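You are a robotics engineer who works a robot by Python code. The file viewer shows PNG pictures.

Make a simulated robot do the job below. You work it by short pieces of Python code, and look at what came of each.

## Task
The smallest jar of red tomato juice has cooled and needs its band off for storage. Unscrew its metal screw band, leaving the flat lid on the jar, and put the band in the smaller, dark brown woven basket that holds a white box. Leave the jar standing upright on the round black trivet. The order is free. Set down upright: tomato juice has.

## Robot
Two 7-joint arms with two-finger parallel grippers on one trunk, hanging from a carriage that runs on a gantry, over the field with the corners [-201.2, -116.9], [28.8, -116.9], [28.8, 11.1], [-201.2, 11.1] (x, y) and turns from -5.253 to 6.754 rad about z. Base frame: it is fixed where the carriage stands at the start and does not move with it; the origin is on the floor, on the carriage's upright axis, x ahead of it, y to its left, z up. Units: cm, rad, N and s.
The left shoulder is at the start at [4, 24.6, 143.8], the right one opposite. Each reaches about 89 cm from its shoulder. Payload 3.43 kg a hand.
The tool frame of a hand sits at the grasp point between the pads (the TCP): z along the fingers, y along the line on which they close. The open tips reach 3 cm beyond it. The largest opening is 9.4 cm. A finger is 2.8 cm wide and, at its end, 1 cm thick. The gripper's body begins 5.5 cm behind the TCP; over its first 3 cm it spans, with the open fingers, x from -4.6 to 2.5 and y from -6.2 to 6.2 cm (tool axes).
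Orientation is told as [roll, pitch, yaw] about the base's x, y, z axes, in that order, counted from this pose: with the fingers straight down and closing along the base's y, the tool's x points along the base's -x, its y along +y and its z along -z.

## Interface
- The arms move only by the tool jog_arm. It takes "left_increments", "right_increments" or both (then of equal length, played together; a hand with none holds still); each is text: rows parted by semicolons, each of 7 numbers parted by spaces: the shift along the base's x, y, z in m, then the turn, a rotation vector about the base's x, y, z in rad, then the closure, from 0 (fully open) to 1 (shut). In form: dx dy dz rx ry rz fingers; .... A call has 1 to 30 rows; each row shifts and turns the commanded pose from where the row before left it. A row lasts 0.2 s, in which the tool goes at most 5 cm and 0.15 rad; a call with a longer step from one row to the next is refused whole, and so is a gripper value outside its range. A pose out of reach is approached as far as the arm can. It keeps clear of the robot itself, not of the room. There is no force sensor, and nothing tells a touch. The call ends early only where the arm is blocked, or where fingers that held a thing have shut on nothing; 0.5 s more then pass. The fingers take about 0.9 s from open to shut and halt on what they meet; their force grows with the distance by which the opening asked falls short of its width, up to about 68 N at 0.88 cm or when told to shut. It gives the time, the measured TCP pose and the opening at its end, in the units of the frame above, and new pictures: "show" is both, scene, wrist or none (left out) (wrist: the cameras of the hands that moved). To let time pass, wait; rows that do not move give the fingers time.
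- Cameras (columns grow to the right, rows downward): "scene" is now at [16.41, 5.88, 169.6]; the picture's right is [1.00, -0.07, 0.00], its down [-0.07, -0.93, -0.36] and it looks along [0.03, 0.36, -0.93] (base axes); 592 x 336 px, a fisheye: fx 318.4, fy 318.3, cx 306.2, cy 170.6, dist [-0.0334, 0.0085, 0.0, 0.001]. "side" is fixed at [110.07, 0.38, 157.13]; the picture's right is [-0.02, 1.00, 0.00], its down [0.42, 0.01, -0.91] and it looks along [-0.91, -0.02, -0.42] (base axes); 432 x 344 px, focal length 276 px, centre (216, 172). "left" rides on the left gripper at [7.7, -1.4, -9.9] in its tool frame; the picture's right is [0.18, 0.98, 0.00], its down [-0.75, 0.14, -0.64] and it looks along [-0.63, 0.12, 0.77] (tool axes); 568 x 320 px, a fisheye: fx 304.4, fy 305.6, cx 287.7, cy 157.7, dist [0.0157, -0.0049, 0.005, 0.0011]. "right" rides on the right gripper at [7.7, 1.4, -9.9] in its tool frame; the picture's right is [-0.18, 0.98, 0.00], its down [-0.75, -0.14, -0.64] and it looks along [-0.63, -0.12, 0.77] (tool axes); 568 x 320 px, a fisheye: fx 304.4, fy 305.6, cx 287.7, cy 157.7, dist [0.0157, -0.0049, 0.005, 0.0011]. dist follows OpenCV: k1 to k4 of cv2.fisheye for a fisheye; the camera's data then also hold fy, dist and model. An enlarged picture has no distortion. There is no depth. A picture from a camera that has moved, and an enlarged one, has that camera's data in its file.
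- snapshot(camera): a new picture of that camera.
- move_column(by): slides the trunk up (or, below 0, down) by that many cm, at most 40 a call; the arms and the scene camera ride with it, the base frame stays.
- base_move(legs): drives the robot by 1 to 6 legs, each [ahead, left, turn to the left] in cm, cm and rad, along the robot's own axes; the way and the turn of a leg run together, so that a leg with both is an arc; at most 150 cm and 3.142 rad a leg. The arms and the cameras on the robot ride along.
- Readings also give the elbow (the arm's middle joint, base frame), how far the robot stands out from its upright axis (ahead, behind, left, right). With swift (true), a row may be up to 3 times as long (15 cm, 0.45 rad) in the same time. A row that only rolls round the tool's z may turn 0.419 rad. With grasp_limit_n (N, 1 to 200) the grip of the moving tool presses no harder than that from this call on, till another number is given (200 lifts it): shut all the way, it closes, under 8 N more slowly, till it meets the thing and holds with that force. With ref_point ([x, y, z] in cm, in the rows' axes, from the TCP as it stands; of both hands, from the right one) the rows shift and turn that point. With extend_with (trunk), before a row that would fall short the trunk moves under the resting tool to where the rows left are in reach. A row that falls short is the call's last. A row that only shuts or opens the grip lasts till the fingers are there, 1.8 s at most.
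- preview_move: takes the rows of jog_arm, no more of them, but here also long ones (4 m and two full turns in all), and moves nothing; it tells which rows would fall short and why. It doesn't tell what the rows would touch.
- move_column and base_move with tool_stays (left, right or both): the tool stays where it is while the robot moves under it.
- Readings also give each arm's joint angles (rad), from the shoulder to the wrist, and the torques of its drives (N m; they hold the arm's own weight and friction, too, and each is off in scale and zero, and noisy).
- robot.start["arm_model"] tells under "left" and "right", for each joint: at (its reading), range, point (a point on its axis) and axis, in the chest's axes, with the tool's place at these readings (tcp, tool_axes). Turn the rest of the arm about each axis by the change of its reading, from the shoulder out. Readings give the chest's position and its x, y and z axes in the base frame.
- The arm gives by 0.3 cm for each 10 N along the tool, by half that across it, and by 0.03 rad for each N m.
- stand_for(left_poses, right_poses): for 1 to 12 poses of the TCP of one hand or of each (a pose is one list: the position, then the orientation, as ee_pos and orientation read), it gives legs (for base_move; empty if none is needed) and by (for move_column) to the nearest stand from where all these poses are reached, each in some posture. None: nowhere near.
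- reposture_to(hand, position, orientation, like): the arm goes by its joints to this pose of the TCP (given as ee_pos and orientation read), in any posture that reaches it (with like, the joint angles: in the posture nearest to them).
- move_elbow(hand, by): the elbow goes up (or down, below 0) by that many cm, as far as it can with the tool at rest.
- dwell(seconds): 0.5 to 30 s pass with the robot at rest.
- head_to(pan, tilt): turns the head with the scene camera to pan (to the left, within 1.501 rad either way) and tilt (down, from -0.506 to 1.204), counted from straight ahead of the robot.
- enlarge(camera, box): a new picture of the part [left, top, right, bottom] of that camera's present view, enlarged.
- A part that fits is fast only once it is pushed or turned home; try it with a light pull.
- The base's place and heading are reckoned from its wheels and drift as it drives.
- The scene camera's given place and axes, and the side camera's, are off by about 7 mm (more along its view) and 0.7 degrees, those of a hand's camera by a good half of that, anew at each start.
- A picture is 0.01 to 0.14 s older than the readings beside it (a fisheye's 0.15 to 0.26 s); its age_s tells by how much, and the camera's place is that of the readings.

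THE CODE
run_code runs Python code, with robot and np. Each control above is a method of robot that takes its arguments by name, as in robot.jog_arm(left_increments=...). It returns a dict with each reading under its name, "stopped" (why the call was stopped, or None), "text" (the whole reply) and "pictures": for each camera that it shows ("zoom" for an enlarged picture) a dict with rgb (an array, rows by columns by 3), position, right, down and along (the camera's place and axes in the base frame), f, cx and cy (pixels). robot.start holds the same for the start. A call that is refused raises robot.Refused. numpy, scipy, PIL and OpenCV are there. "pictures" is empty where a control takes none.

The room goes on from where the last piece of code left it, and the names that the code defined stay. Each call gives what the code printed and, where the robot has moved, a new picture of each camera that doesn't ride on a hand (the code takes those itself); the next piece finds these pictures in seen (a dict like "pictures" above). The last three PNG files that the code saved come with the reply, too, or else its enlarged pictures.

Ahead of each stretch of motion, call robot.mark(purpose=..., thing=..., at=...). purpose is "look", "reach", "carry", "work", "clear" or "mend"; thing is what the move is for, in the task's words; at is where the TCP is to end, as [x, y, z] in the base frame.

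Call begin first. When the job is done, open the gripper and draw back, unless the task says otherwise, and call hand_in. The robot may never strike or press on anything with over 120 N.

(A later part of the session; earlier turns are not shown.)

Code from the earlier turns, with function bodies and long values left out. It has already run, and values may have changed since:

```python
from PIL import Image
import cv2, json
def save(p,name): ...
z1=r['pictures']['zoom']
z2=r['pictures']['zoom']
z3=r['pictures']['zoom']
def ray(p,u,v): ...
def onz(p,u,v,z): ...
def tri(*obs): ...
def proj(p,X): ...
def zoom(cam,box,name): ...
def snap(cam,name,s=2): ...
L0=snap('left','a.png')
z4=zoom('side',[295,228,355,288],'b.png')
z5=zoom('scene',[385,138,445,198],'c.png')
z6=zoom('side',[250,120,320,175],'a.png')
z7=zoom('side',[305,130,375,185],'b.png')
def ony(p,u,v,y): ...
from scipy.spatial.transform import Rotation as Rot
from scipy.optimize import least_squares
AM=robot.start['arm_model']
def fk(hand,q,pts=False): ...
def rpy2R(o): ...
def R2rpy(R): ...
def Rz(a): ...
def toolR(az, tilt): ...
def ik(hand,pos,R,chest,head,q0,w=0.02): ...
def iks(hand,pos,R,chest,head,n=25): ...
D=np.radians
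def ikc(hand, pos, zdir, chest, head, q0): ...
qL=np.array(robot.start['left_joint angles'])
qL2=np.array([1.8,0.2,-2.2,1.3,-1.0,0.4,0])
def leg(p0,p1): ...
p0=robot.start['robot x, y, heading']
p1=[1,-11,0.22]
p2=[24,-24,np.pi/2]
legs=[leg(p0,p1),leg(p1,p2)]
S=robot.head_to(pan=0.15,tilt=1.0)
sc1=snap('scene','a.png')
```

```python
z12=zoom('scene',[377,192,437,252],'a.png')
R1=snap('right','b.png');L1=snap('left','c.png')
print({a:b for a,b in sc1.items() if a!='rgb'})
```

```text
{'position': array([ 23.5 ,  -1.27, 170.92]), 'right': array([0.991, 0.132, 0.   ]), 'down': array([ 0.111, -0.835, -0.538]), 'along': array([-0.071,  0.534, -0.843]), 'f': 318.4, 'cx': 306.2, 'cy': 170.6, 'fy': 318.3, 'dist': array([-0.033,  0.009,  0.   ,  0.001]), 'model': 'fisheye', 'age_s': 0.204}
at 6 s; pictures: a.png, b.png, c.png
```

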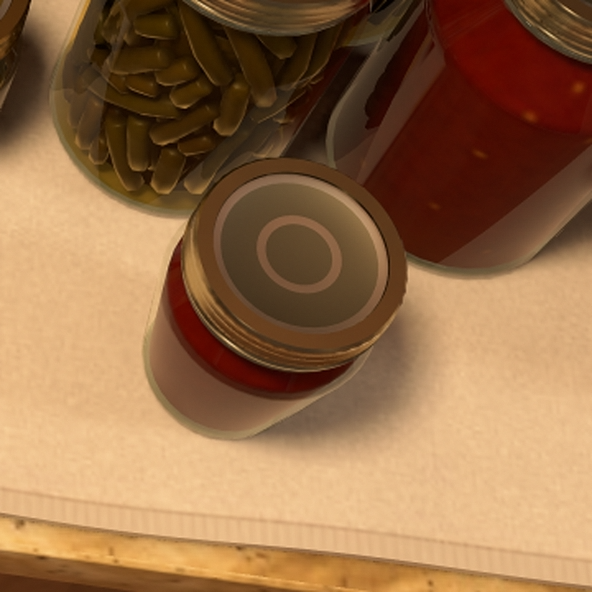

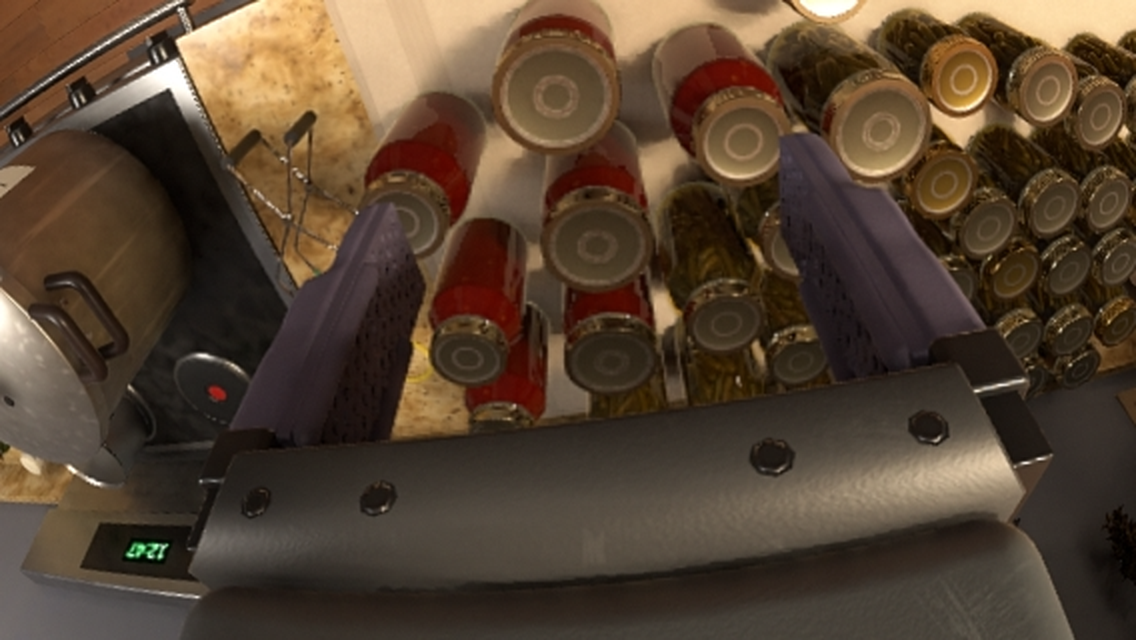

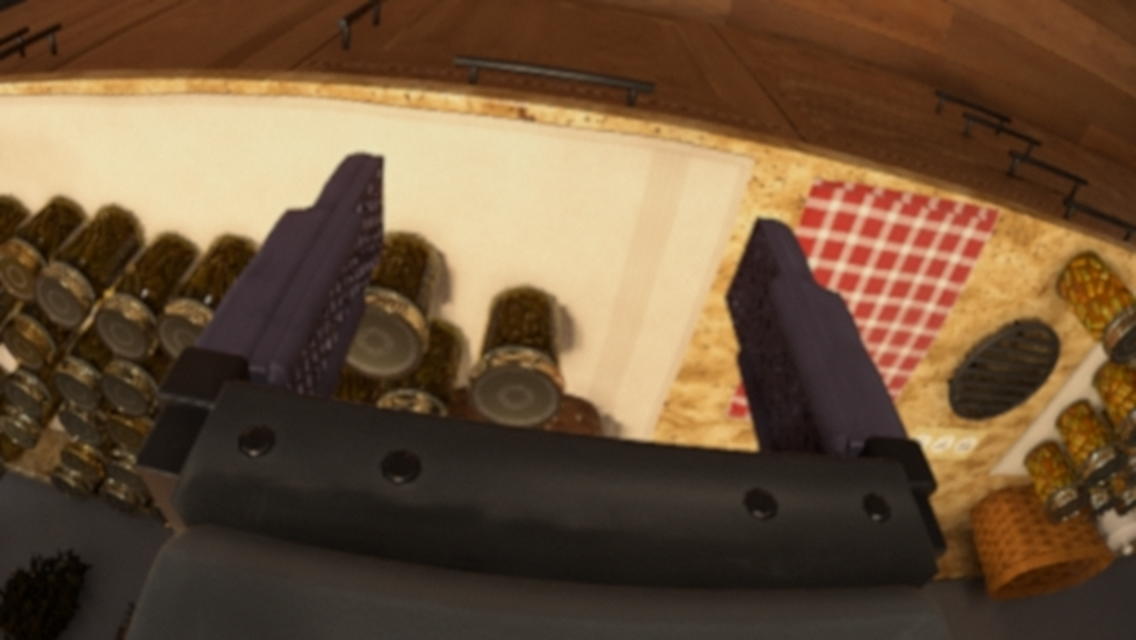

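```python
print('small',tri((z4,187,114),(z12,299,254),(L0,148,55.5)))
print(' scene on z102',onz(z12,299,254,102))
print('big red',tri((z2,294,220),(R1,555/2,95/2)),tri((sc1,981/2,403/2),(R1,555/2,95/2)))
print('red2',tri((z2,288,126),(R1,743/2,139/2),(L0,405/2,290/2)),tri((R1,743/2,139/2),(L0,405/2,290/2)))
print('green',tri((z2,252,71),(R1,880/2,132/2),(L0,432/2,134/2)),tri((R1,880/2,132/2),(L0,432/2,134/2)))
print('towel corner',tri((z6,64,294),(L1,755/2,157/2),(sc1,232/2,420/2)),tri((L1,755/2,157/2),(sc1,232/2,420/2)),tri((z6,64,294),(L1,755/2,157/2)))
print('trivet',tri((z6,186,136),(L1,1004/2,370/2)))
print('towel corner right',tri((z3,412,427),(sc1,1043/2,522/2)),onz(sc1,1043/2,522/2,92),onz(z3,412,427,92))
print('edge',onz(z12,150,565,91.5),onz(sc1,400,268,91.5))
z13=zoom('scene',[140,70,230,150],'a.png')
z14=zoom('side',[320,60,432,200],'b.png')
```

```text
small (array([ 44.495,  30.67 , 102.605]), [0.9650432718458812, 1.0696229332727714, 0.2623144820739504])
 scene on z102 [ 44.563  32.119 102.   ]
big red (array([ 65.116,  34.432, 107.207]), [0.03392788559065311, 0.03392788559063963]) (array([ 64.692,  34.286, 109.188]), [0.5690126703999366, 0.5690126703999344])
red2 (array([ 53.333,  39.55 , 108.436]), [0.3440738424637545, 0.47555655179211925, 0.5293984257707113]) (array([ 53.169,  39.607, 108.918]), [0.41862051064169303, 0.4186205106416992])
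green (array([ 42.558,  40.621, 107.682]), [0.39607065931017216, 0.5088919504379957, 0.5139870359125006]) (array([ 42.483,  40.701, 108.247]), [0.40348049683520704, 0.4034804968351961])
towel corner (array([-41.339,  24.965,  90.308]), [1.2861406282205514, 0.566229766749832, 1.8498848102059389]) (array([-42.148,  26.114,  89.072]), [1.1792637531331163, 1.1792637531331]) (array([-41.352,  24.054,  90.108]), [0.3585266009536246, 0.3585266009536411])
trivet (array([-87.428,  44.336,  90.791]), [0.3108653940986875, 0.3108653940986878])
towel corner right (array([83.598, 24.488, 94.353]), [0.03860765059458505, 0.03860765059457844]) [85.407 25.247 92.   ] [85.741 25.1   92.   ]
edge [41.877 24.268 91.5  ] [45.193 22.229 91.5  ]
at 6 s; pictures: a.png, b.png
```

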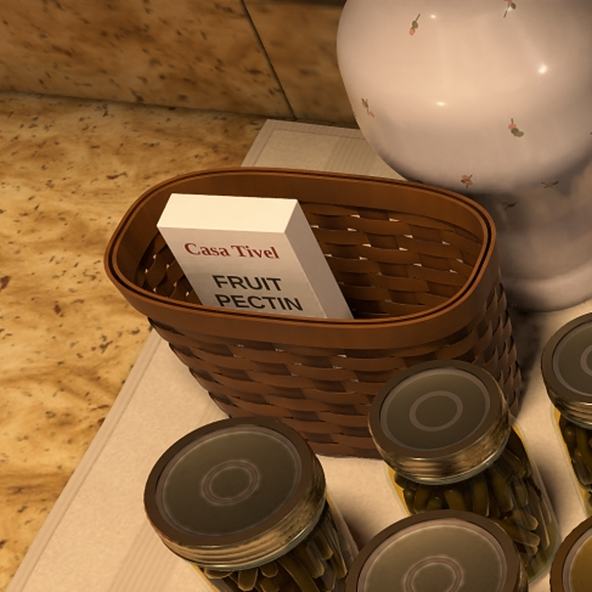

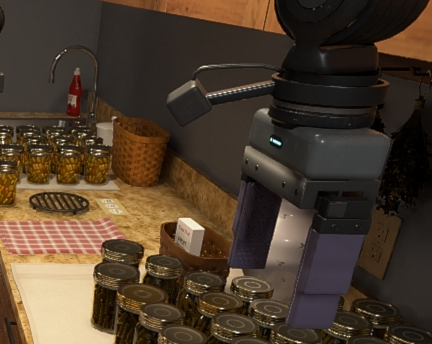

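```python
def mosaic(ims,name,cols=2):
    ims=[np.asarray(i['rgb'] if isinstance(i,dict) else i).astype(np.uint8) for i in ims]
    h=max(i.shape[0] for i in ims);w=max(i.shape[1] for i in ims);rows=-(-len(ims)//cols)
    M=np.zeros((rows*h,cols*w,3),np.uint8)
    for k,i in enumerate(ims): M[(k//cols)*h:(k//cols)*h+i.shape[0],(k%cols)*w:(k%cols)*w+i.shape[1]]=i
    Image.fromarray(M).save(name);print(name,'tile',w,h)
def zat(cam,base,X,half):
    u,v=proj(base,X)[0];H,W=base['rgb'].shape[:2]
    u=np.clip(u,half,W-half);v=np.clip(v,half,H-half)
    return robot.enlarge(camera=cam,box=[int(u-half),int(v-half),int(u+half),int(v+half)])['pictures']['zoom']
def T(S,h): return np.array(S[h+'_ee_pos'],float),rpy2R(S[h+'_orientation'])
def draw(p,pts,col=(0,255,0),r=2):
    im=np.ascontiguousarray(np.asarray(p['rgb']).astype(np.uint8)).copy()
    for u,v in proj(p,pts): cv2.circle(im,(int(round(u)),int(round(v))),r,col,-1)
    return im
S1=S
sideP=robot.snapshot(camera='side')['pictures']['side']
ims=[];FZ={}
for h,b in (('left',L1),('right',R1)):
    p,R=T(S,h)
    for s in (-1,1):
        pts=np.array([p+R@np.array([x,s*y,3]) for x in(-1.4,1.4) for y in (4.7,5.7)])
        z=zat(h,b,pts.mean(0),45);FZ[h,s]=z;ims.append(draw(z,pts));print(h,s,proj(z,pts).round(0).tolist())
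mosaic(ims,'a.png')
p,R=T(S,'right');pts=np.array([p+R@np.array([x,y,3]) for x in(-1.4,1.4) for y in (-5.7,-4.7,4.7,5.7)])
zsR=zat('side',sideP,pts.mean(0),34);print(proj(zsR,pts).round(0).tolist())
p,R=T(S,'left');pts2=np.array([p+R@np.array([x,y,3]) for x in(-1.4,1.4) for y in (-5.7,-4.7,4.7,5.7)])
zsL=zat('side',sideP,pts2.mean(0),28);print(proj(zsL,pts2).round(0).tolist())
zcR=zat('scene',sc1,pts.mean(0),45);print(proj(zcR,pts).round(0).tolist())
zcL=zat('scene',sc1,pts2.mean(0),45);print(proj(zcL,pts2).round(0).tolist())
mosaic([draw(zsR,pts),draw(zsL,pts2),draw(zcR,pts),draw(zcL,pts2)],'b.png')
```

```text
left -1 [[368.0, 442.0], [261.0, 426.0], [362.0, 169.0], [240.0, 148.0]]
left 1 [[161.0, 403.0], [258.0, 418.0], [275.0, 155.0], [382.0, 173.0]]
right -1 [[414.0, 409.0], [318.0, 424.0], [301.0, 161.0], [194.0, 179.0]]
right 1 [[201.0, 448.0], [308.0, 431.0], [206.0, 173.0], [328.0, 152.0]]
a.png tile 568 568
[[339.0, 251.0], [323.0, 237.0], [199.0, 125.0], [188.0, 115.0], [254.0, 250.0], [240.0, 235.0], [128.0, 124.0], [118.0, 114.0]]
[[241.0, 191.0], [240.0, 188.0], [231.0, 160.0], [230.0, 158.0], [203.0, 191.0], [203.0, 188.0], [197.0, 160.0], [196.0, 157.0]]
[[371.0, 293.0], [348.0, 290.0], [129.0, 265.0], [107.0, 262.0], [398.0, 345.0], [374.0, 342.0], [148.0, 315.0], [124.0, 312.0]]
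[[477.0, 265.0], [458.0, 262.0], [285.0, 236.0], [267.0, 234.0], [443.0, 318.0], [424.0, 315.0], [247.0, 288.0], [228.0, 285.0]]
b.png tile 592 592
at 6 s; pictures: a.png, b.png
```

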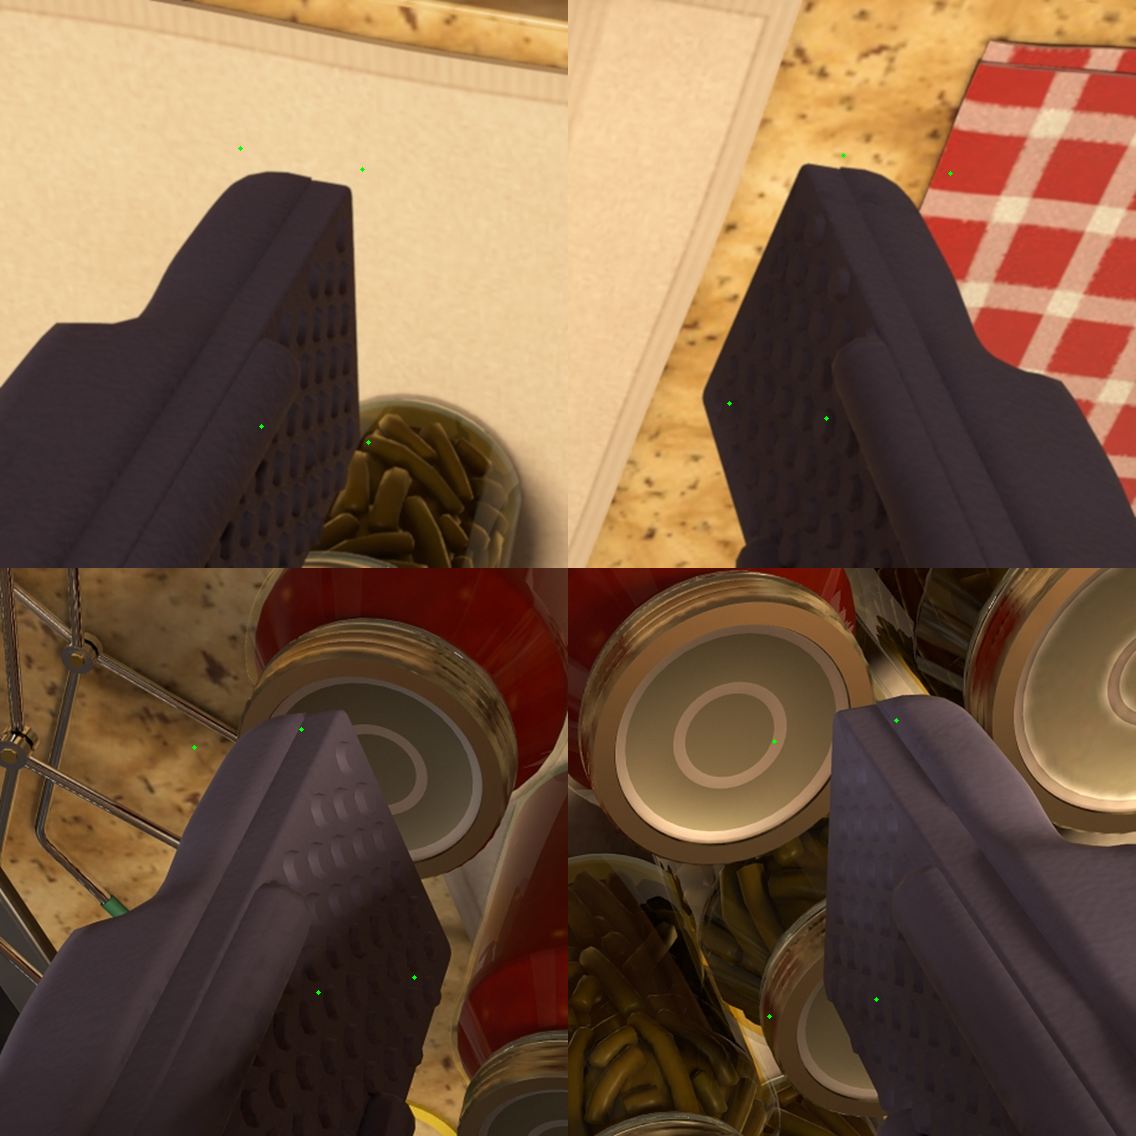

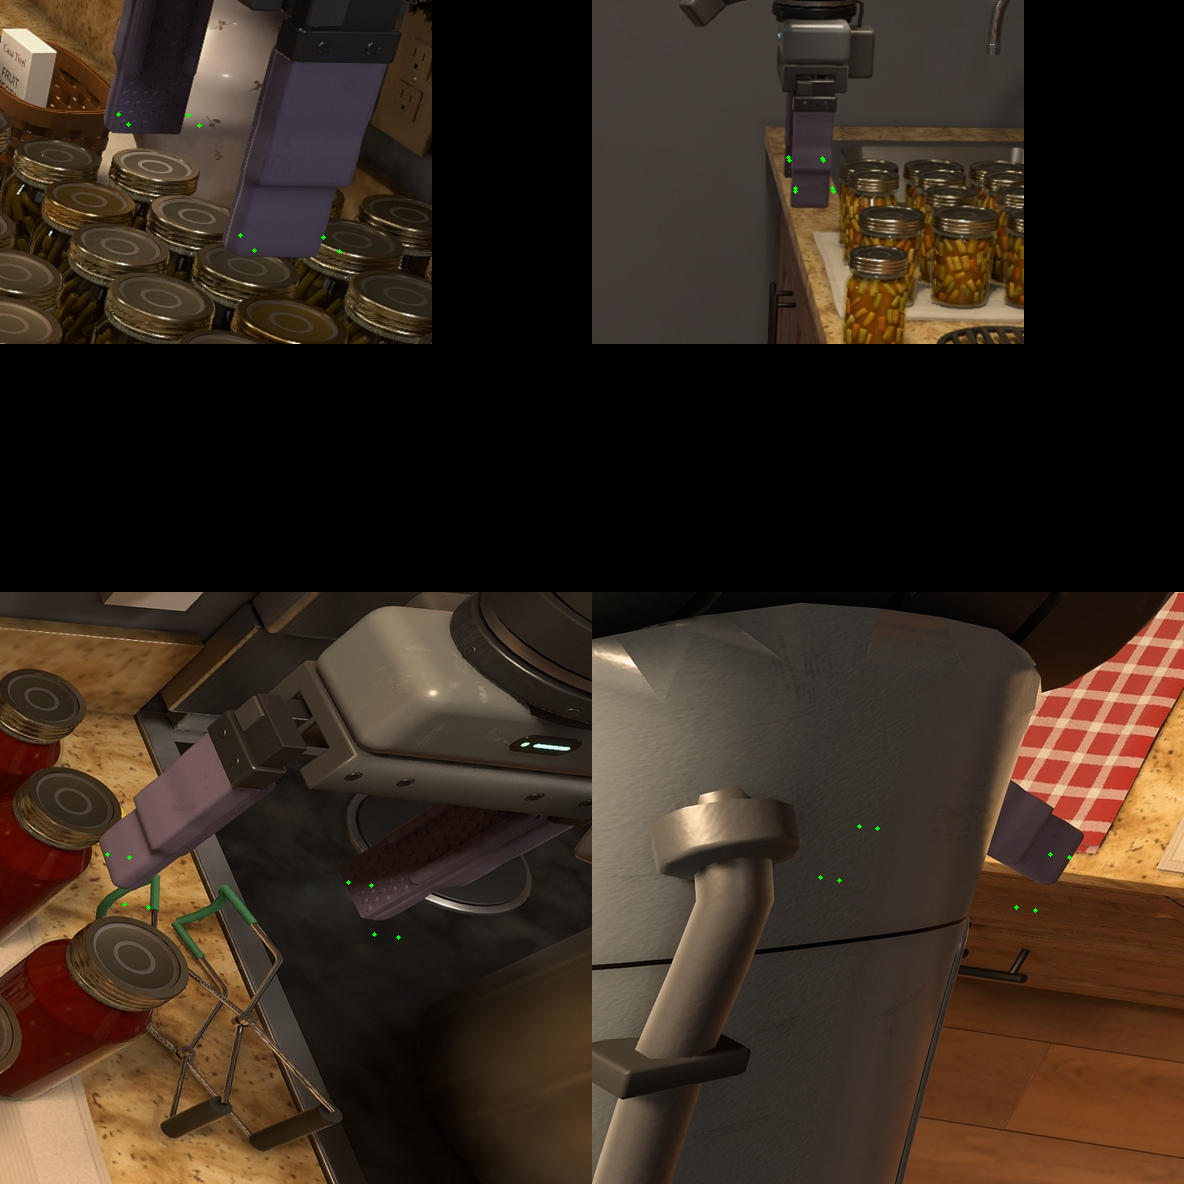

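```python
zA=zat('scene',sc1,[-42,27,90.5],30);zB=zat('left',L1,[-44,25,90.5],40);zC=zat('side',sideP,[-43,26,90.5],28)
zD=zat('left',L1,[-86,40,92],55)
mosaic([zA,zB,zC,zD],'a.png')
zE=zat('scene',sc1,[54,38,107],62);zF=zat('right',R1,[54,38,107],125);zG=zat('side',sideP,[54,37,107],55)
zH=zat('left',L1,[-20,42,103],70)
mosaic([zE,zF,zG,zH],'b.png')
```

```text
a.png tile 592 592
b.png tile 592 592
at 6 s; pictures: a.png, b.png
```

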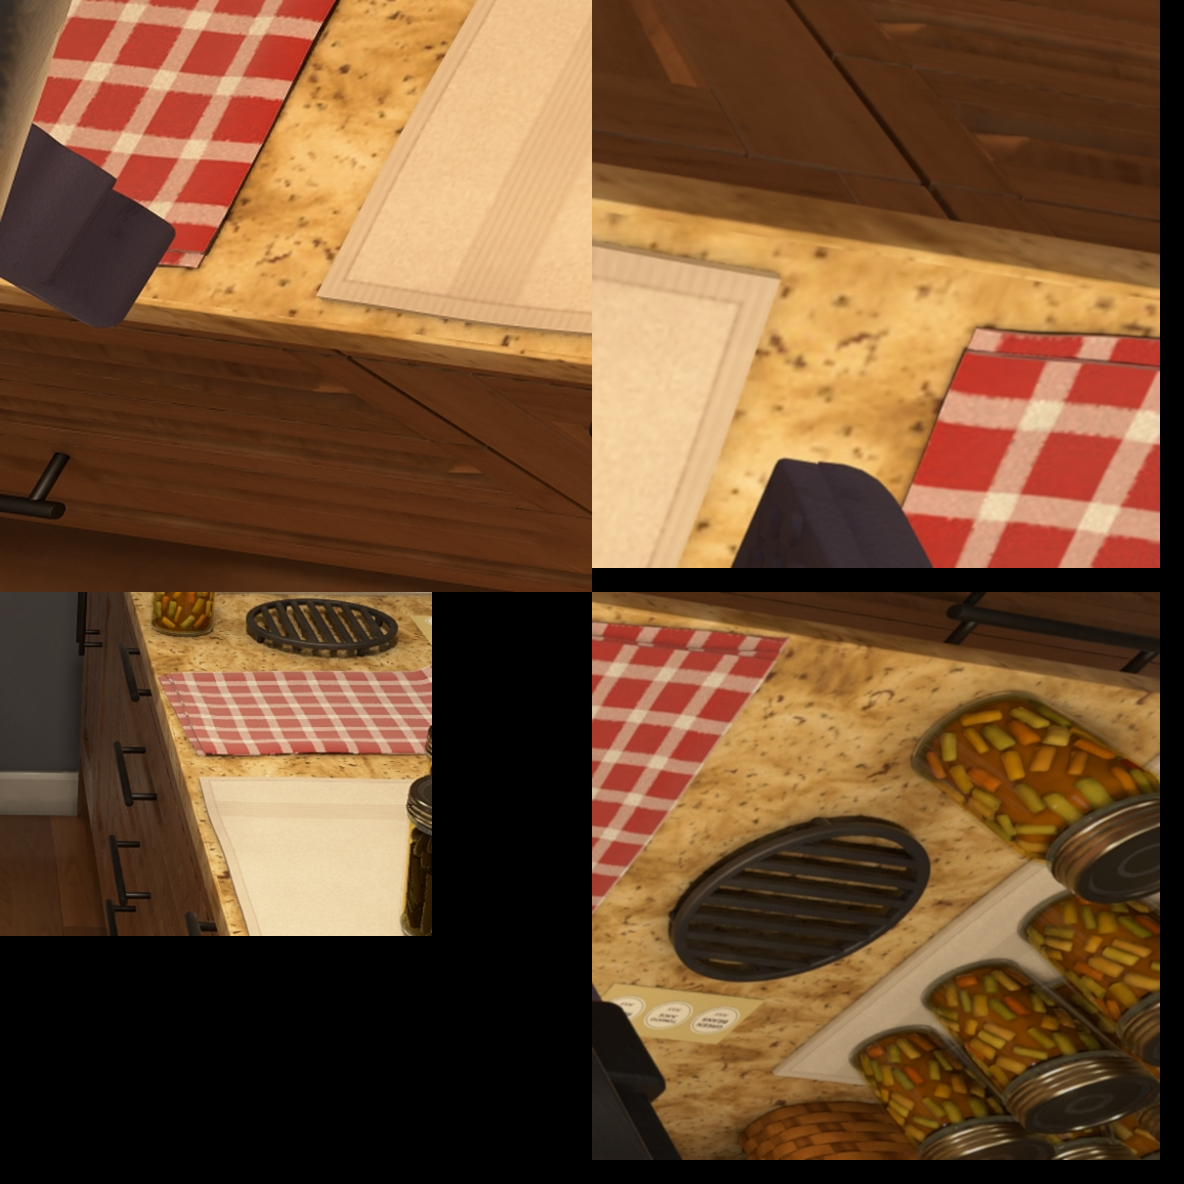

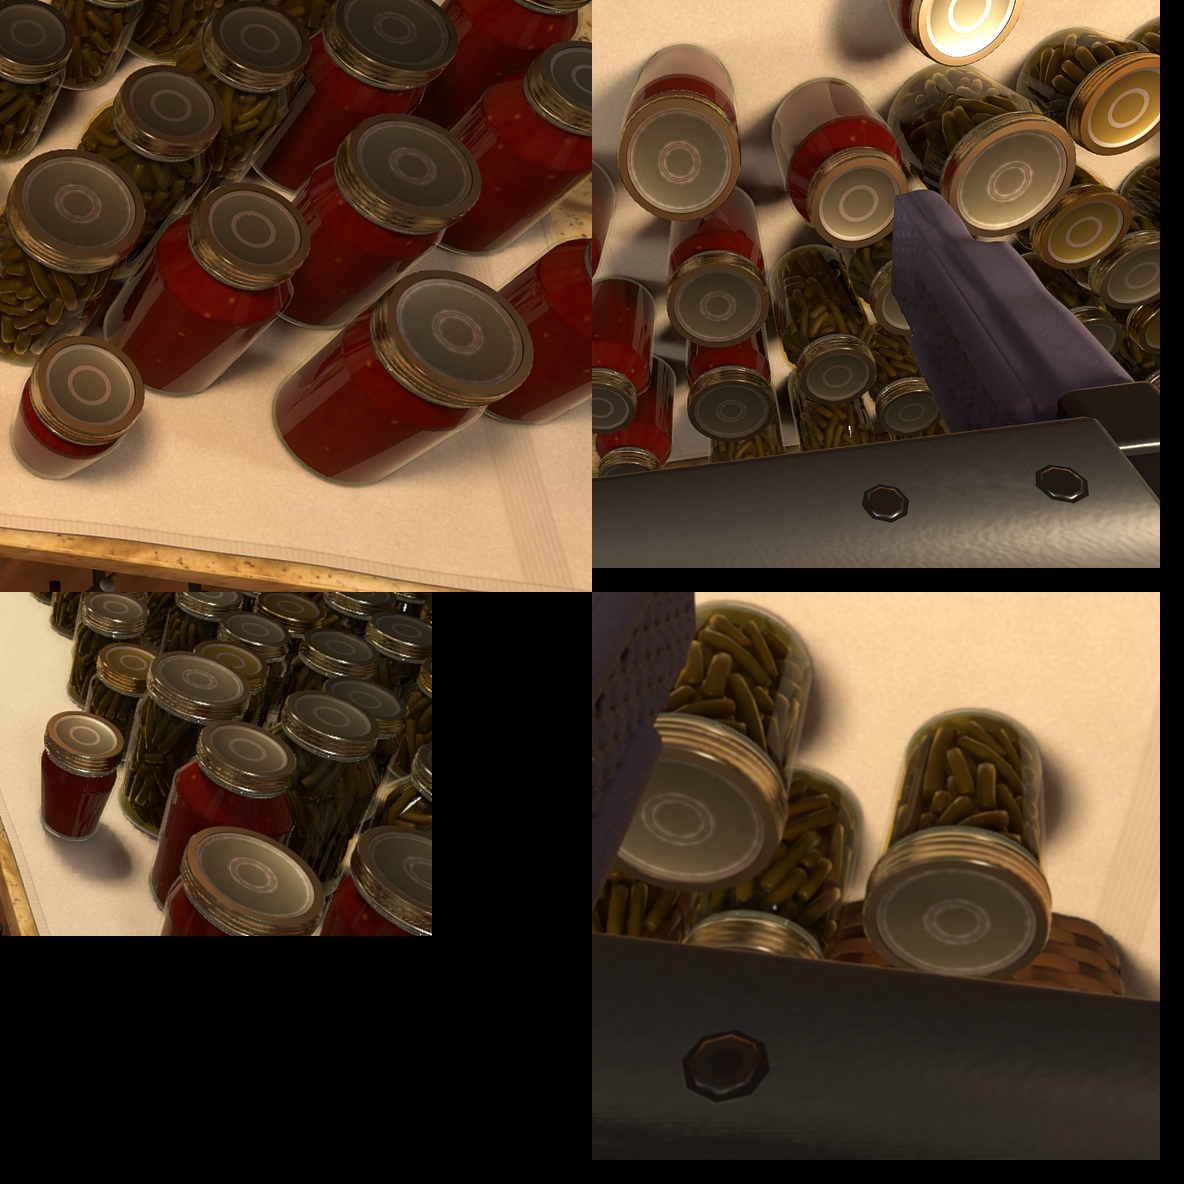

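```python
CAMS=['side','scene','left','right']
def corr(p,cam,C=None):
    c=(CAL if C is None else C)[cam];M=np.stack([p['right'],p['down'],p['along']],1)
    M2=M@Rot.from_rotvec(c[:3]).as_matrix();q=dict(p)
    q.update(right=M2[:,0],down=M2[:,1],along=M2[:,2],position=np.array(p['position'])+M@c[3:]);return q
def tp(S,h,x): p,R=T(S,h);return p+R@np.array(x,float)
# obs: (cam, stand, pic, u, v, point name or (stand, xyz), sigma px)
OB=[]
w=1.36
for h,s,x,u,v in [('left',-1,w,351,187),('left',-1,-w,359,445),('left',1,w,237,164),('left',1,-w,135,397),('right',-1,w,348,144),('right',-1,-w,452,382),('right',1,w,265,143),('right',1,-w,258,415)]:
    OB.append((h,1,FZ[h,s],u,v,(1,tp(S1,h,[x,s*4.7,3])),6))
for h,pic,cam,X,u,v,sg in [('right',zsR,'side',[-w,4.7,3],181,134,2),('right',zsR,'side',[w,4.7,3],110,133,2),('right',zsR,'side',[-w,-5.45,2.95],319,258,4),('right',zsR,'side',[w,-5.45,2.95],236,257,4),('left',zsL,'side',[-w,-5.45,3],237,208,1.5),('left',zsL,'side',[w,-5.45,3],200,208,1.5),
  ('right',zcR,'scene',[-w,-4.7,3],337,277,3),('right',zcR,'scene',[w,-4.7,3],363,328,3),('left',zcL,'scene',[-w,-5.5,2.95],493,243,4),('left',zcL,'scene',[w,-5.5,2.95],461,294,4)]:
    OB.append((cam,1,pic,u,v,(1,tp(S1,h,X)),sg))
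def add(n,*l):
    for cam,st,p,u,v in l: OB.append((cam,st,p,u,v,n,1.0 if p.get('model') else 1.5))
add('small',('side',1,z4,187,114),('scene',1,z12,299,254),('right',1,zF,968-592,3),('left',0,L0,148,55.5),('scene',0,z5,297,270))
add('bigred',('side',1,zG,255,869-592),('scene',1,zE,457,328),('right',1,zF,679-592,162),('scene',0,z3,313,308))
add('red2',('side',1,zG,249,749-592),('scene',1,zE,254,228),('right',1,zF,859-592,203),('left',0,L0,202.5,145),('scene',0,z3,200,268))
add('green',('side',1,zG,200,677-592),('scene',1,zE,79,203),('right',1,zF,1012-592,181),('left',0,L0,216,67),('scene',0,z3,100,268))
add('red3',('scene',1,zE,412,166),('right',1,zF,717-592,304))
add('towel',('scene',1,zA,317,295),('left',1,zB,780-592,279),('side',1,zC,200,778-592))
add('cloth',('scene',1,zA,197,267),('left',1,zB,976-592,329),('side',1,zC,197,754-592))
add('cloth2',('left',1,zD,789-592,638-592),('side',1,zC,159,675-592))
add('towel2',('left',1,zD,774-592,1073-592),('side',1,z6,341,109))
add('label',('left',1,zD,715-592,1018-592),('side',1,z6,309,137))
add('bean1',('left',1,zH,953-592,918-592),('scene',1,z13,230,482),('side',1,z1,204,220))
add('bean2',('left',1,zH,681-592,819-592),('scene',1,z13,445,578),('side',1,z1,196,250))
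add('box_fr',('scene',1,z13,284,232),('side',1,z7,184,147))
add('box_br',('scene',1,z13,297,200),('side',1,z7,213,146))
add('box_fl',('scene',1,z13,157,226),('side',1,z7,147,119))
add('box_bl',('scene',1,z13,172,195),('side',1,z7,177,118))
def BA(ref,nst):
    names=sorted({o[5] for o in OB if isinstance(o[5],str)})
    X0=np.array([tri(*[(o[2],o[3],o[4]) for o in OB if isinstance(o[5],str) and o[5]==n])[0] for n in names])
    def un(x):
        C={c:x[6*i:6*i+6] for i,c in enumerate(CAMS)};dr=x[24:24+3*nst].reshape(-1,3);return C,dr,x[24+3*nst:].reshape(-1,3)
    def f(x):
        C,dr,X=un(x);r=[]
        for cam,st,p,u,v,n,sg in OB:
            if isinstance(n,str): P=X[names.index(n)]
            else: P=Rz(dr[n[0]][2])@(n[1]-ST[n[0]])+ST[n[0]]+np.r_[dr[n[0]][:2],0]
            if cam!='side': P=Rz(-dr[st][2])@(P-ST[st]-np.r_[dr[st][:2],0])+ST[st]
            r+=list((proj(corr(p,cam,C),P)[0]-[u,v])/sg)
        for c in CAMS:
            k=1 if c in('side','scene') else .6
            r+=list(C[c][:3]/(D(.7)*k))+list(C[c][3:]/(np.array([.7,.7,1.2])*k))
        for s in range(nst): r+=list(dr[s]/(np.array([1,1,.015]) if s!=ref else np.array([.001,.001,1e-5])))
        return np.array(r)
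    s=least_squares(f,np.r_[np.zeros(24+3*nst),X0.ravel()],x_scale='jac')
    C,dr,X=un(s.x);print('rms',np.sqrt(np.mean(s.fun[:2*len(OB)]**2)),'max',np.abs(s.fun[:2*len(OB)]).max())
    return C,dr,dict(zip(names,X))
ST=[np.zeros(3),np.array([24.2,-24.5,0])]
CAL,dr,PT=BA(1,2)
for c in CAMS: print(c,np.degrees(CAL[c][:3]),CAL[c][3:])
print(dr)
for n in PT: print(n,PT[n])
```

```text
rms 0.6134004659493201 max 2.5905884095082192
side [ 0.48  -0.108  0.257] [ 0.356 -0.066 -0.826]
scene [-1.175  0.137 -0.186] [-0.533 -0.103 -0.802]
left [ 0.216 -0.416  0.161] [ 0.314  0.067 -0.427]
right [-0.264 -0.189  0.314] [-0.403  0.134  0.209]
[[ 0.393 -0.437  0.008]
 [-0.    -0.    -0.   ]]
bean1 [-22.801  44.231 103.519]
bean2 [-10.434  40.414 102.902]
bigred [ 65.444  34.496 108.234]
box_bl [-31.469  61.02  106.744]
box_br [-24.317  61.44  106.869]
box_fl [-31.26   58.452 106.812]
box_fr [-24.178  58.996 106.829]
cloth [-47.145  24.401  91.547]
cloth2 [-69.949  22.691  91.61 ]
green [ 42.513  40.827 108.058]
label [-91.124  60.078  90.956]
red2 [ 53.457  39.828 108.833]
red3 [ 65.132  46.803 108.031]
small [ 44.41   30.198 102.52 ]
towel [-40.883  23.774  91.73 ]
towel2 [-102.427   67.102   91.112]
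at 6 s; pictures: none, as the robot has not moved
```

```python
J=PT['small'].copy()
def sil(p,u,v,ax):
    o,d=ray(p,u,v);t=((np.array(ax[:2])-o[:2])@d[:2])/(d[:2]@d[:2]);X=o+t*d
    return round(float(np.linalg.norm(X[:2]-ax[:2])),2),round(float(X[2]),2)
c4=corr(z4,'side');c12=corr(z12,'scene')
print([sil(c4,u,v,J) for u,v in [(102,160),(102,200),(102,245),(246,200),(232,245),(213,287),(112,125),(258,152)]])
print([sil(c12,u,v,J) for u,v in [(168,270),(155,308),(144,342),(350,380),(305,406),(260,431)]])
def circ(c,r,n=60,R=np.eye(3)): a=np.linspace(0,2*np.pi,n,endpoint=False);return np.array(c)+(R@np.stack([r*np.cos(a),r*np.sin(a),0*a])).T
pts=np.vstack([circ([J[0],J[1],z],r) for z,r in [(102.6,3.5),(100.9,3.5),(92.2,2.8)]])
mosaic([draw(c4,pts,r=1),draw(c12,pts,r=1)],'a.png')
from scipy.spatial.transform import Slerp
from scipy.interpolate import PchipInterpolator
def path(P0,R0_,wps,n,g0,g1=None,ease=True):
    # smooth path via waypoints [(pos,R)], n rows
    Ps=np.array([P0]+[w[0] for w in wps],float);Rs=Rot.from_matrix([R0_]+[w[1] for w in wps])
    ds=np.maximum(np.linalg.norm(np.diff(Ps,axis=0),axis=1)/5,(Rs[1:]*Rs[:-1].inv()).magnitude()/.15)+1e-6
    s=np.r_[0,np.cumsum(ds)];s/=s[-1]
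    v=np.ones(n)
    if ease and n>=6: v[:2]=[.35,.7];v[-3:]=[.75,.5,.25]
    elif ease and n>=3: v[0]=.7;v[-1]=.5
    t=np.clip(np.r_[0,np.cumsum(v)]/v.sum(),0,1)
    P=PchipInterpolator(s,Ps)(t);R=Slerp(s,Rs)(t)
    g=np.linspace(g0,g0 if g1 is None else g1,n+1)[1:]
    return np.c_[np.diff(P,axis=0)/100,(R[1:]*R[:-1].inv()).as_rotvec(),g]
def txt(A): return '; '.join(' '.join('%.6f'%x for x in r) for r in A)
def chk(A): return round(float(np.linalg.norm(A[:,:3],axis=1).max()*100),2),round(float(np.linalg.norm(A[:,3:6],axis=1).max()),3)
def sim(S,h,A):
    q=np.array(S[h+'_joint angles']);p,R=T(S,h);ch=np.array(S['chest position']);ax=S['chest axes'][0];hd=np.arctan2(ax[1],ax[0])
    for i,r in enumerate(A):
        p=p+r[:3]*100;R=Rot.from_rotvec(r[3:6]).as_matrix()@R
        q,e,m=ik(h,p,R,ch,hd,q)
        if i%4==0 or i==len(A)-1: print(i,p.round(1),q.round(2),round(e,2),round(m,2),(Rz(hd)@fk(h,q,True)[2][3]+ch).round(0))
RG=toolR(D(100),D(12));PG=np.array([J[0],J[1],96.9])-0.6*RG[:,2]
PRE=PG-np.array([RG[0,2],RG[1,2],0])*11+[0,0,2.0]
p,R=T(S,'right');print(PG,PRE,Rot.from_matrix(RG@R.T).as_rotvec(),Rot.from_matrix(RG@R.T).magnitude())
for sgn in (1,-1):
    Rm=toolR(D(95),D(50))@Rz(sgn*np.pi/2)
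    A=path(p,R,[([56,19,118],Rm),(PRE,RG)],30,0);print(sgn,chk(A));sim(S,'right',A)
    print(robot.preview_move(right_increments=txt(A))['text'])
```

```text
[(3.76, 98.22), (3.43, 95.53), (3.05, 92.42), (3.55, 98.24), (3.34, 95.05), (2.86, 91.83), (3.55, 100.67), (3.62, 101.46)]
[(3.29, 96.37), (2.95, 93.07), (2.61, 89.97), (3.78, 98.04), (3.26, 94.11), (2.67, 89.88)]
a.png tile 592 592
[44.512 29.62  97.025] [46.38  19.024 99.025] [-0.145  1.884 -2.317] 2.9900122490320524
1 (1.74, 0.127)
0 [ 62.5  28.3 136.6] [ 2.4   0.67 -2.38  1.44 -1.44  0.62  2.09] 0.0 0.03 [ 69.  -1. 163.]
4 [ 61.   24.6 131.7] [ 2.48  0.85 -2.39  1.88 -1.29  0.28  1.98] 0.0 0.18 [ 73.  -5. 161.]
8 [ 59.2  21.3 126.2] [ 2.49  1.   -2.46  2.22 -1.15 -0.1   1.7 ] 0.0 0.11 [ 77.  -8. 158.]
12 [ 57.1  19.3 120.7] [ 2.41  1.17 -2.56  2.38 -0.92 -0.48  1.15] 0.0 0.0 [ 80. -10. 153.]
16 [ 54.8  19.  115.2] [ 2.09  1.25 -2.57  2.4  -0.48 -0.84  0.35] 0.0 0.0 [ 81. -10. 148.]
20 [ 52.2  19.  109.6] [ 1.5   1.07 -2.57  2.29  0.87 -1.04 -1.11] 0.0 0.0 [ 78.  -4. 140.]
24 [ 49.2  19.  104. ] [ 1.11  0.81 -2.49  2.01  1.47 -0.83 -1.9 ] 0.0 0.0 [ 73.  -1. 131.]
28 [46.6 19.  99.4] [ 0.9   0.73 -2.38  1.76  1.47 -0.61 -2.2 ] 0.0 0.0 [ 70.  -2. 125.]
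29 [46.4 19.  99. ] [ 0.9   0.72 -2.38  1.74  1.47 -0.59 -2.22] 0.0 0.0 [ 70.  -2. 125.]
every row is in reach
-1 (1.82, 0.117)
0 [ 62.5  28.3 136.6] [ 2.39  0.68 -2.36  1.43 -1.44  0.63  2.15] 0.0 0.02 [ 69.  -1. 162.]
4 [ 60.9  24.5 131.4] [ 2.39  1.02 -2.25  1.83 -1.28  0.37  2.76] 0.0 0.19 [ 77.  -7. 157.]
8 [ 59.   21.1 125.7] [ 0.9   1.28 -0.6   2.06 -1.47 -0.09  3.  ] 3.4 0.0 [ 81. -11. 139.]
12 [ 56.9  19.2 120.1] [-0.02  0.69  0.31  2.27 -1.47 -0.7   3.  ] 5.98 0.0 [ 71. -19. 118.]
16 [ 54.5  19.  114.6] [-0.07  0.16  0.46  2.29 -1.47 -0.96  3.  ] 2.16 0.0 [ 56. -21. 110.]
20 [ 51.9  19.  109.1] [-0.16 -0.21  0.62  2.21 -1.24 -0.82  2.8 ] 0.0 0.19 [ 43. -24. 110.]
24 [ 49.1  19.  103.7] [-0.28 -0.4   0.6   2.04 -0.95 -0.5   2.71] 0.0 0.0 [ 37. -27. 112.]
28 [46.6 19.  99.4] [-0.37 -0.4   0.47  1.87 -0.72 -0.17  2.84] 0.0 0.0 [ 37. -30. 113.]
29 [46.4 19.  99. ] [-0.38 -0.4   0.46  1.85 -0.71 -0.14  2.86] 0.0 0.0 [ 37. -30. 113.]
right hand would fall short: row 8, 9, 10, 11, 12, 13, 14, 15, 17 (row 8: joint 7 at its end (1 is at the shoulder); short by 1.5 cm and 0.105 rad; another posture of the arm reaches the last pose; with extend_with the robot looks for a place from which the rows are in reach)
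at 6 s; pictures: scene, side, a.png
```

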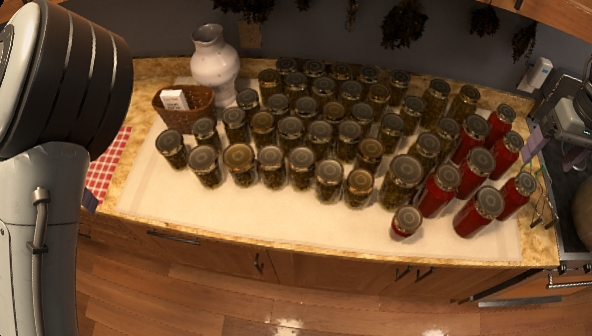

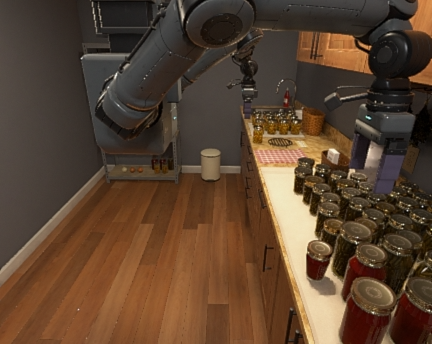

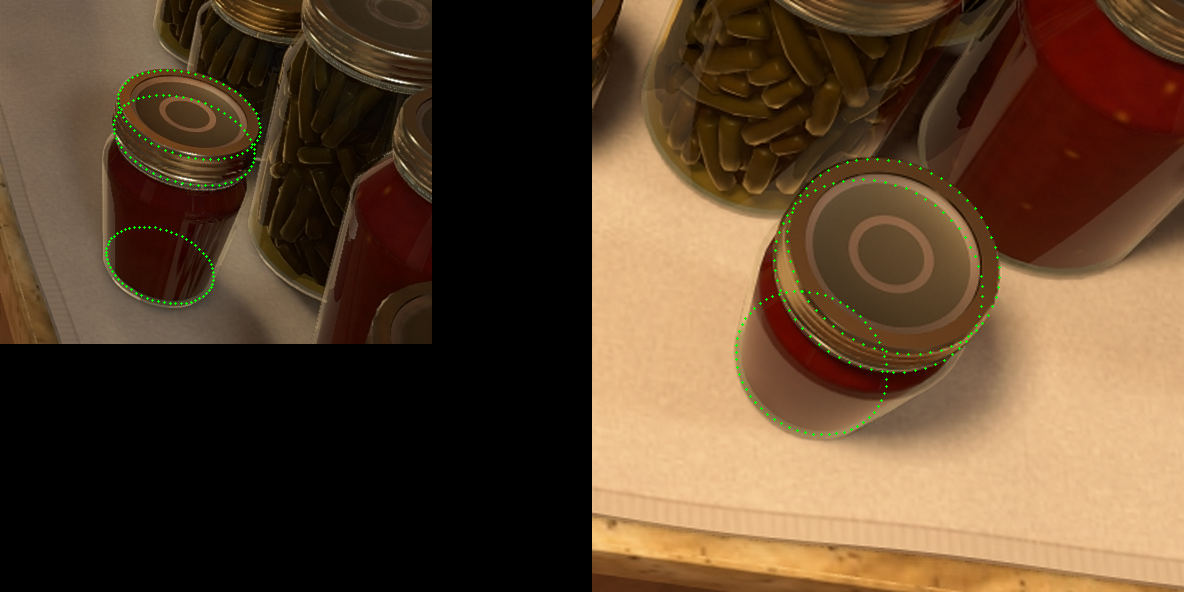

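```python
p,R=T(S,'right')
Rm=toolR(D(95),D(50))@Rz(np.pi/2)
A=path(p,R,[([56,22,118],Rm),(PRE,RG)],27,0);print(chk(A))
pv=robot.preview_move(right_increments=txt(A))['text'];print(pv)
if 'every row' in pv:
    robot.mark(purpose='reach',thing='smallest jar of red tomato juice',at=PG.tolist())
    S=robot.jog_arm(right_increments=txt(A));print(S['text'])
    R2=robot.snapshot(camera='right')['pictures']['right']
    pts=np.vstack([circ([J[0],J[1],z],r) for z,r in [(102.6,3.5),(100.9,3.5),(92.0,3.0)]])
    zR2=robot.enlarge(camera='right',box=[110,0,460,220])['pictures']['zoom']
    mosaic([zR2,draw(corr(zR2,'right'),pts,r=1),R2],'a.png')
```

```text
(1.83, 0.143)
every row is in reach
time_s: 12.2
left_ee_pos: [-23.02, 12.65, 129.53]
left_orientation: [0.0, 0.0, 1.551]
left_finger_gap: 9.41
left_joint angles: [2.147, -0.248, 1.77, 2.033, 1.267, 0.473, 2.909]
left_joint torques: [16.55, -2.12, -7.71, -4.2, 0.01, -0.01, -0.05]
left_elbow: [5.36, 8.15, 161.73]
right_ee_pos: [46.48, 19.15, 99.08]
right_orientation: [0.015, 1.363, -1.378]
right_finger_gap: 9.4
right_joint angles: [0.63, 0.846, -1.972, 1.778, 1.25, -0.421, -2.313]
right_joint torques: [11.72, 5.89, 6.09, 4.81, 1.54, 0.71, 0.03]
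right_elbow: [72.8, -8.03, 123.27]
right joints allow a turn about the tool's z of: [5.585, -0.698]
trunk travel left (down, up): [-67.1, 11.0]
robot x, y, heading: [24.17, -24.35, 1.546]
stands out: [48.3, 9.4, 54.1, 56.1]
chest position: [24.22, -24.61, 143.71]
chest axes: [[0.0201, 0.9998, 0.0], [-0.9998, 0.0201, 0.0], [0.0, 0.0, 1.0]]
head pan, tilt: [0.152, 1.002]
a.png tile 568 568
at 12 s; pictures: scene, side, a.png
```

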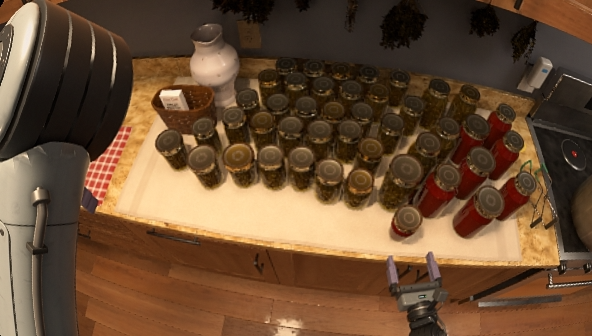

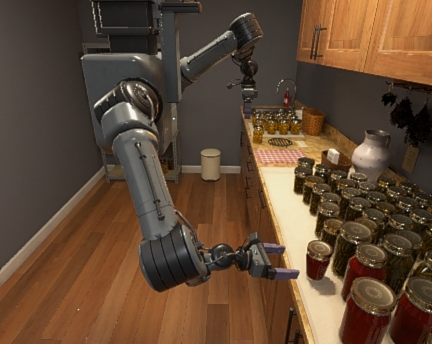

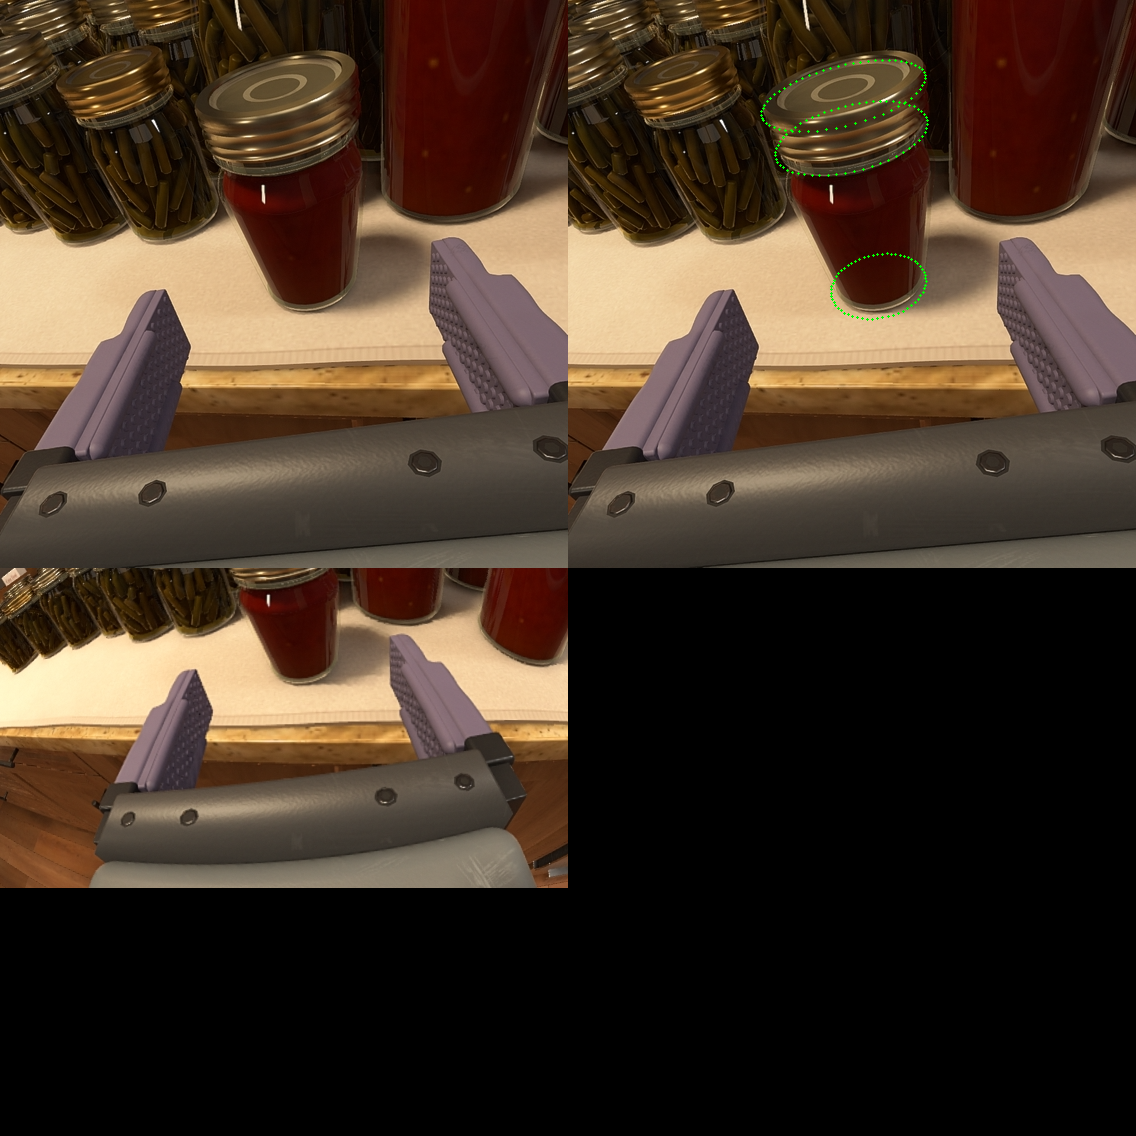

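```python
add('small',('right',1,zR2,276,87))
CAL,dr,PT=BA(1,2);J=PT['small'].copy();print(J)
cR2=corr(zR2,'right')
print([sil(cR2,u,v,J) for u,v in [(218,190),(243,245),(268,293),(361,165),(358,225),(356,280),(196,108),(358,75)]])
o,d=ray(cR2,314,310);print([ (z,np.linalg.norm(onz(cR2,314,310,z)[:2]-J[:2]).round(2)) for z in (91.8,92,92.2,92.5)])
hz=np.array([RG[0,2],RG[1,2],0]);hz/=np.linalg.norm(hz)
PG=np.array([J[0],J[1],96.8])-1.15*hz
CMD={'right':(PRE.copy(),RG.copy()),'left':T(S,'left')}
def go(show='none',**kw):
    global S
    a={}
    for h in ('left','right'):
        if h in kw:
            A=np.atleast_2d(kw.pop(h));a[h+'_increments']=txt(A);p,R=CMD[h]
            for r in A: p=p+r[:3]*100;R=Rot.from_rotvec(r[3:6]).as_matrix()@R
            a['_'+h]=(p,R)
    new={k[1:]:a.pop(k) for k in list(a) if k[0]=='_'}
    S=robot.jog_arm(**a,**kw);CMD.update(new)
    print('t',S['time_s'],'stopped',S['stopped'])
    for h in new: print(h,S[h+'_ee_pos'],S[h+'_orientation'],'gap',S[h+'_finger_gap'],'cmd',CMD[h][0],R2rpy(CMD[h][1]),'\n  q',S[h+'_joint angles'],'\n  tau',S[h+'_joint torques'])
    return S
A=path(*CMD['right'],[(PG-hz*4+[0,0,.25],RG),(PG,RG)],8,0);print(PG,chk(A))
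go(right=A)
zR3=robot.enlarge(camera='right',box=[110,0,460,220])['pictures']['zoom']
zs=zat('side',sideP,PG,40);zc=zat('scene',sc1,PG,40)
mosaic([zR3,zs,zc],'a.png')
```

```text
rms 0.6405216143013326 max 2.7332888917922182
[ 44.477  30.286 102.662]
[(3.63, 99.32), (3.3, 95.99), (2.75, 92.14), (3.41, 98.93), (3.13, 95.67), (2.83, 91.79), (3.4, 102.83), (3.44, 102.59)]
[(91.8, np.float64(2.31)), (92, np.float64(2.51)), (92.2, np.float64(2.72)), (92.5, np.float64(3.02))]
[44.676 29.154 96.8  ] (1.92, 0.0)
t 14.2 stopped None
right [44.79, 29.16, 96.72] [0.007, 1.363, -1.387] gap 9.4 cmd [44.676 29.154 96.8  ] [ 0.     1.361 -1.396] 
  q [0.719, 0.698, -1.878, 1.477, 0.998, -0.45, -2.072] 
  tau [15.53, 3.93, 7.36, 3.14, 1.84, 0.54, 0.03]
a.png tile 592 592
at 14 s; pictures: scene, side, a.png
```

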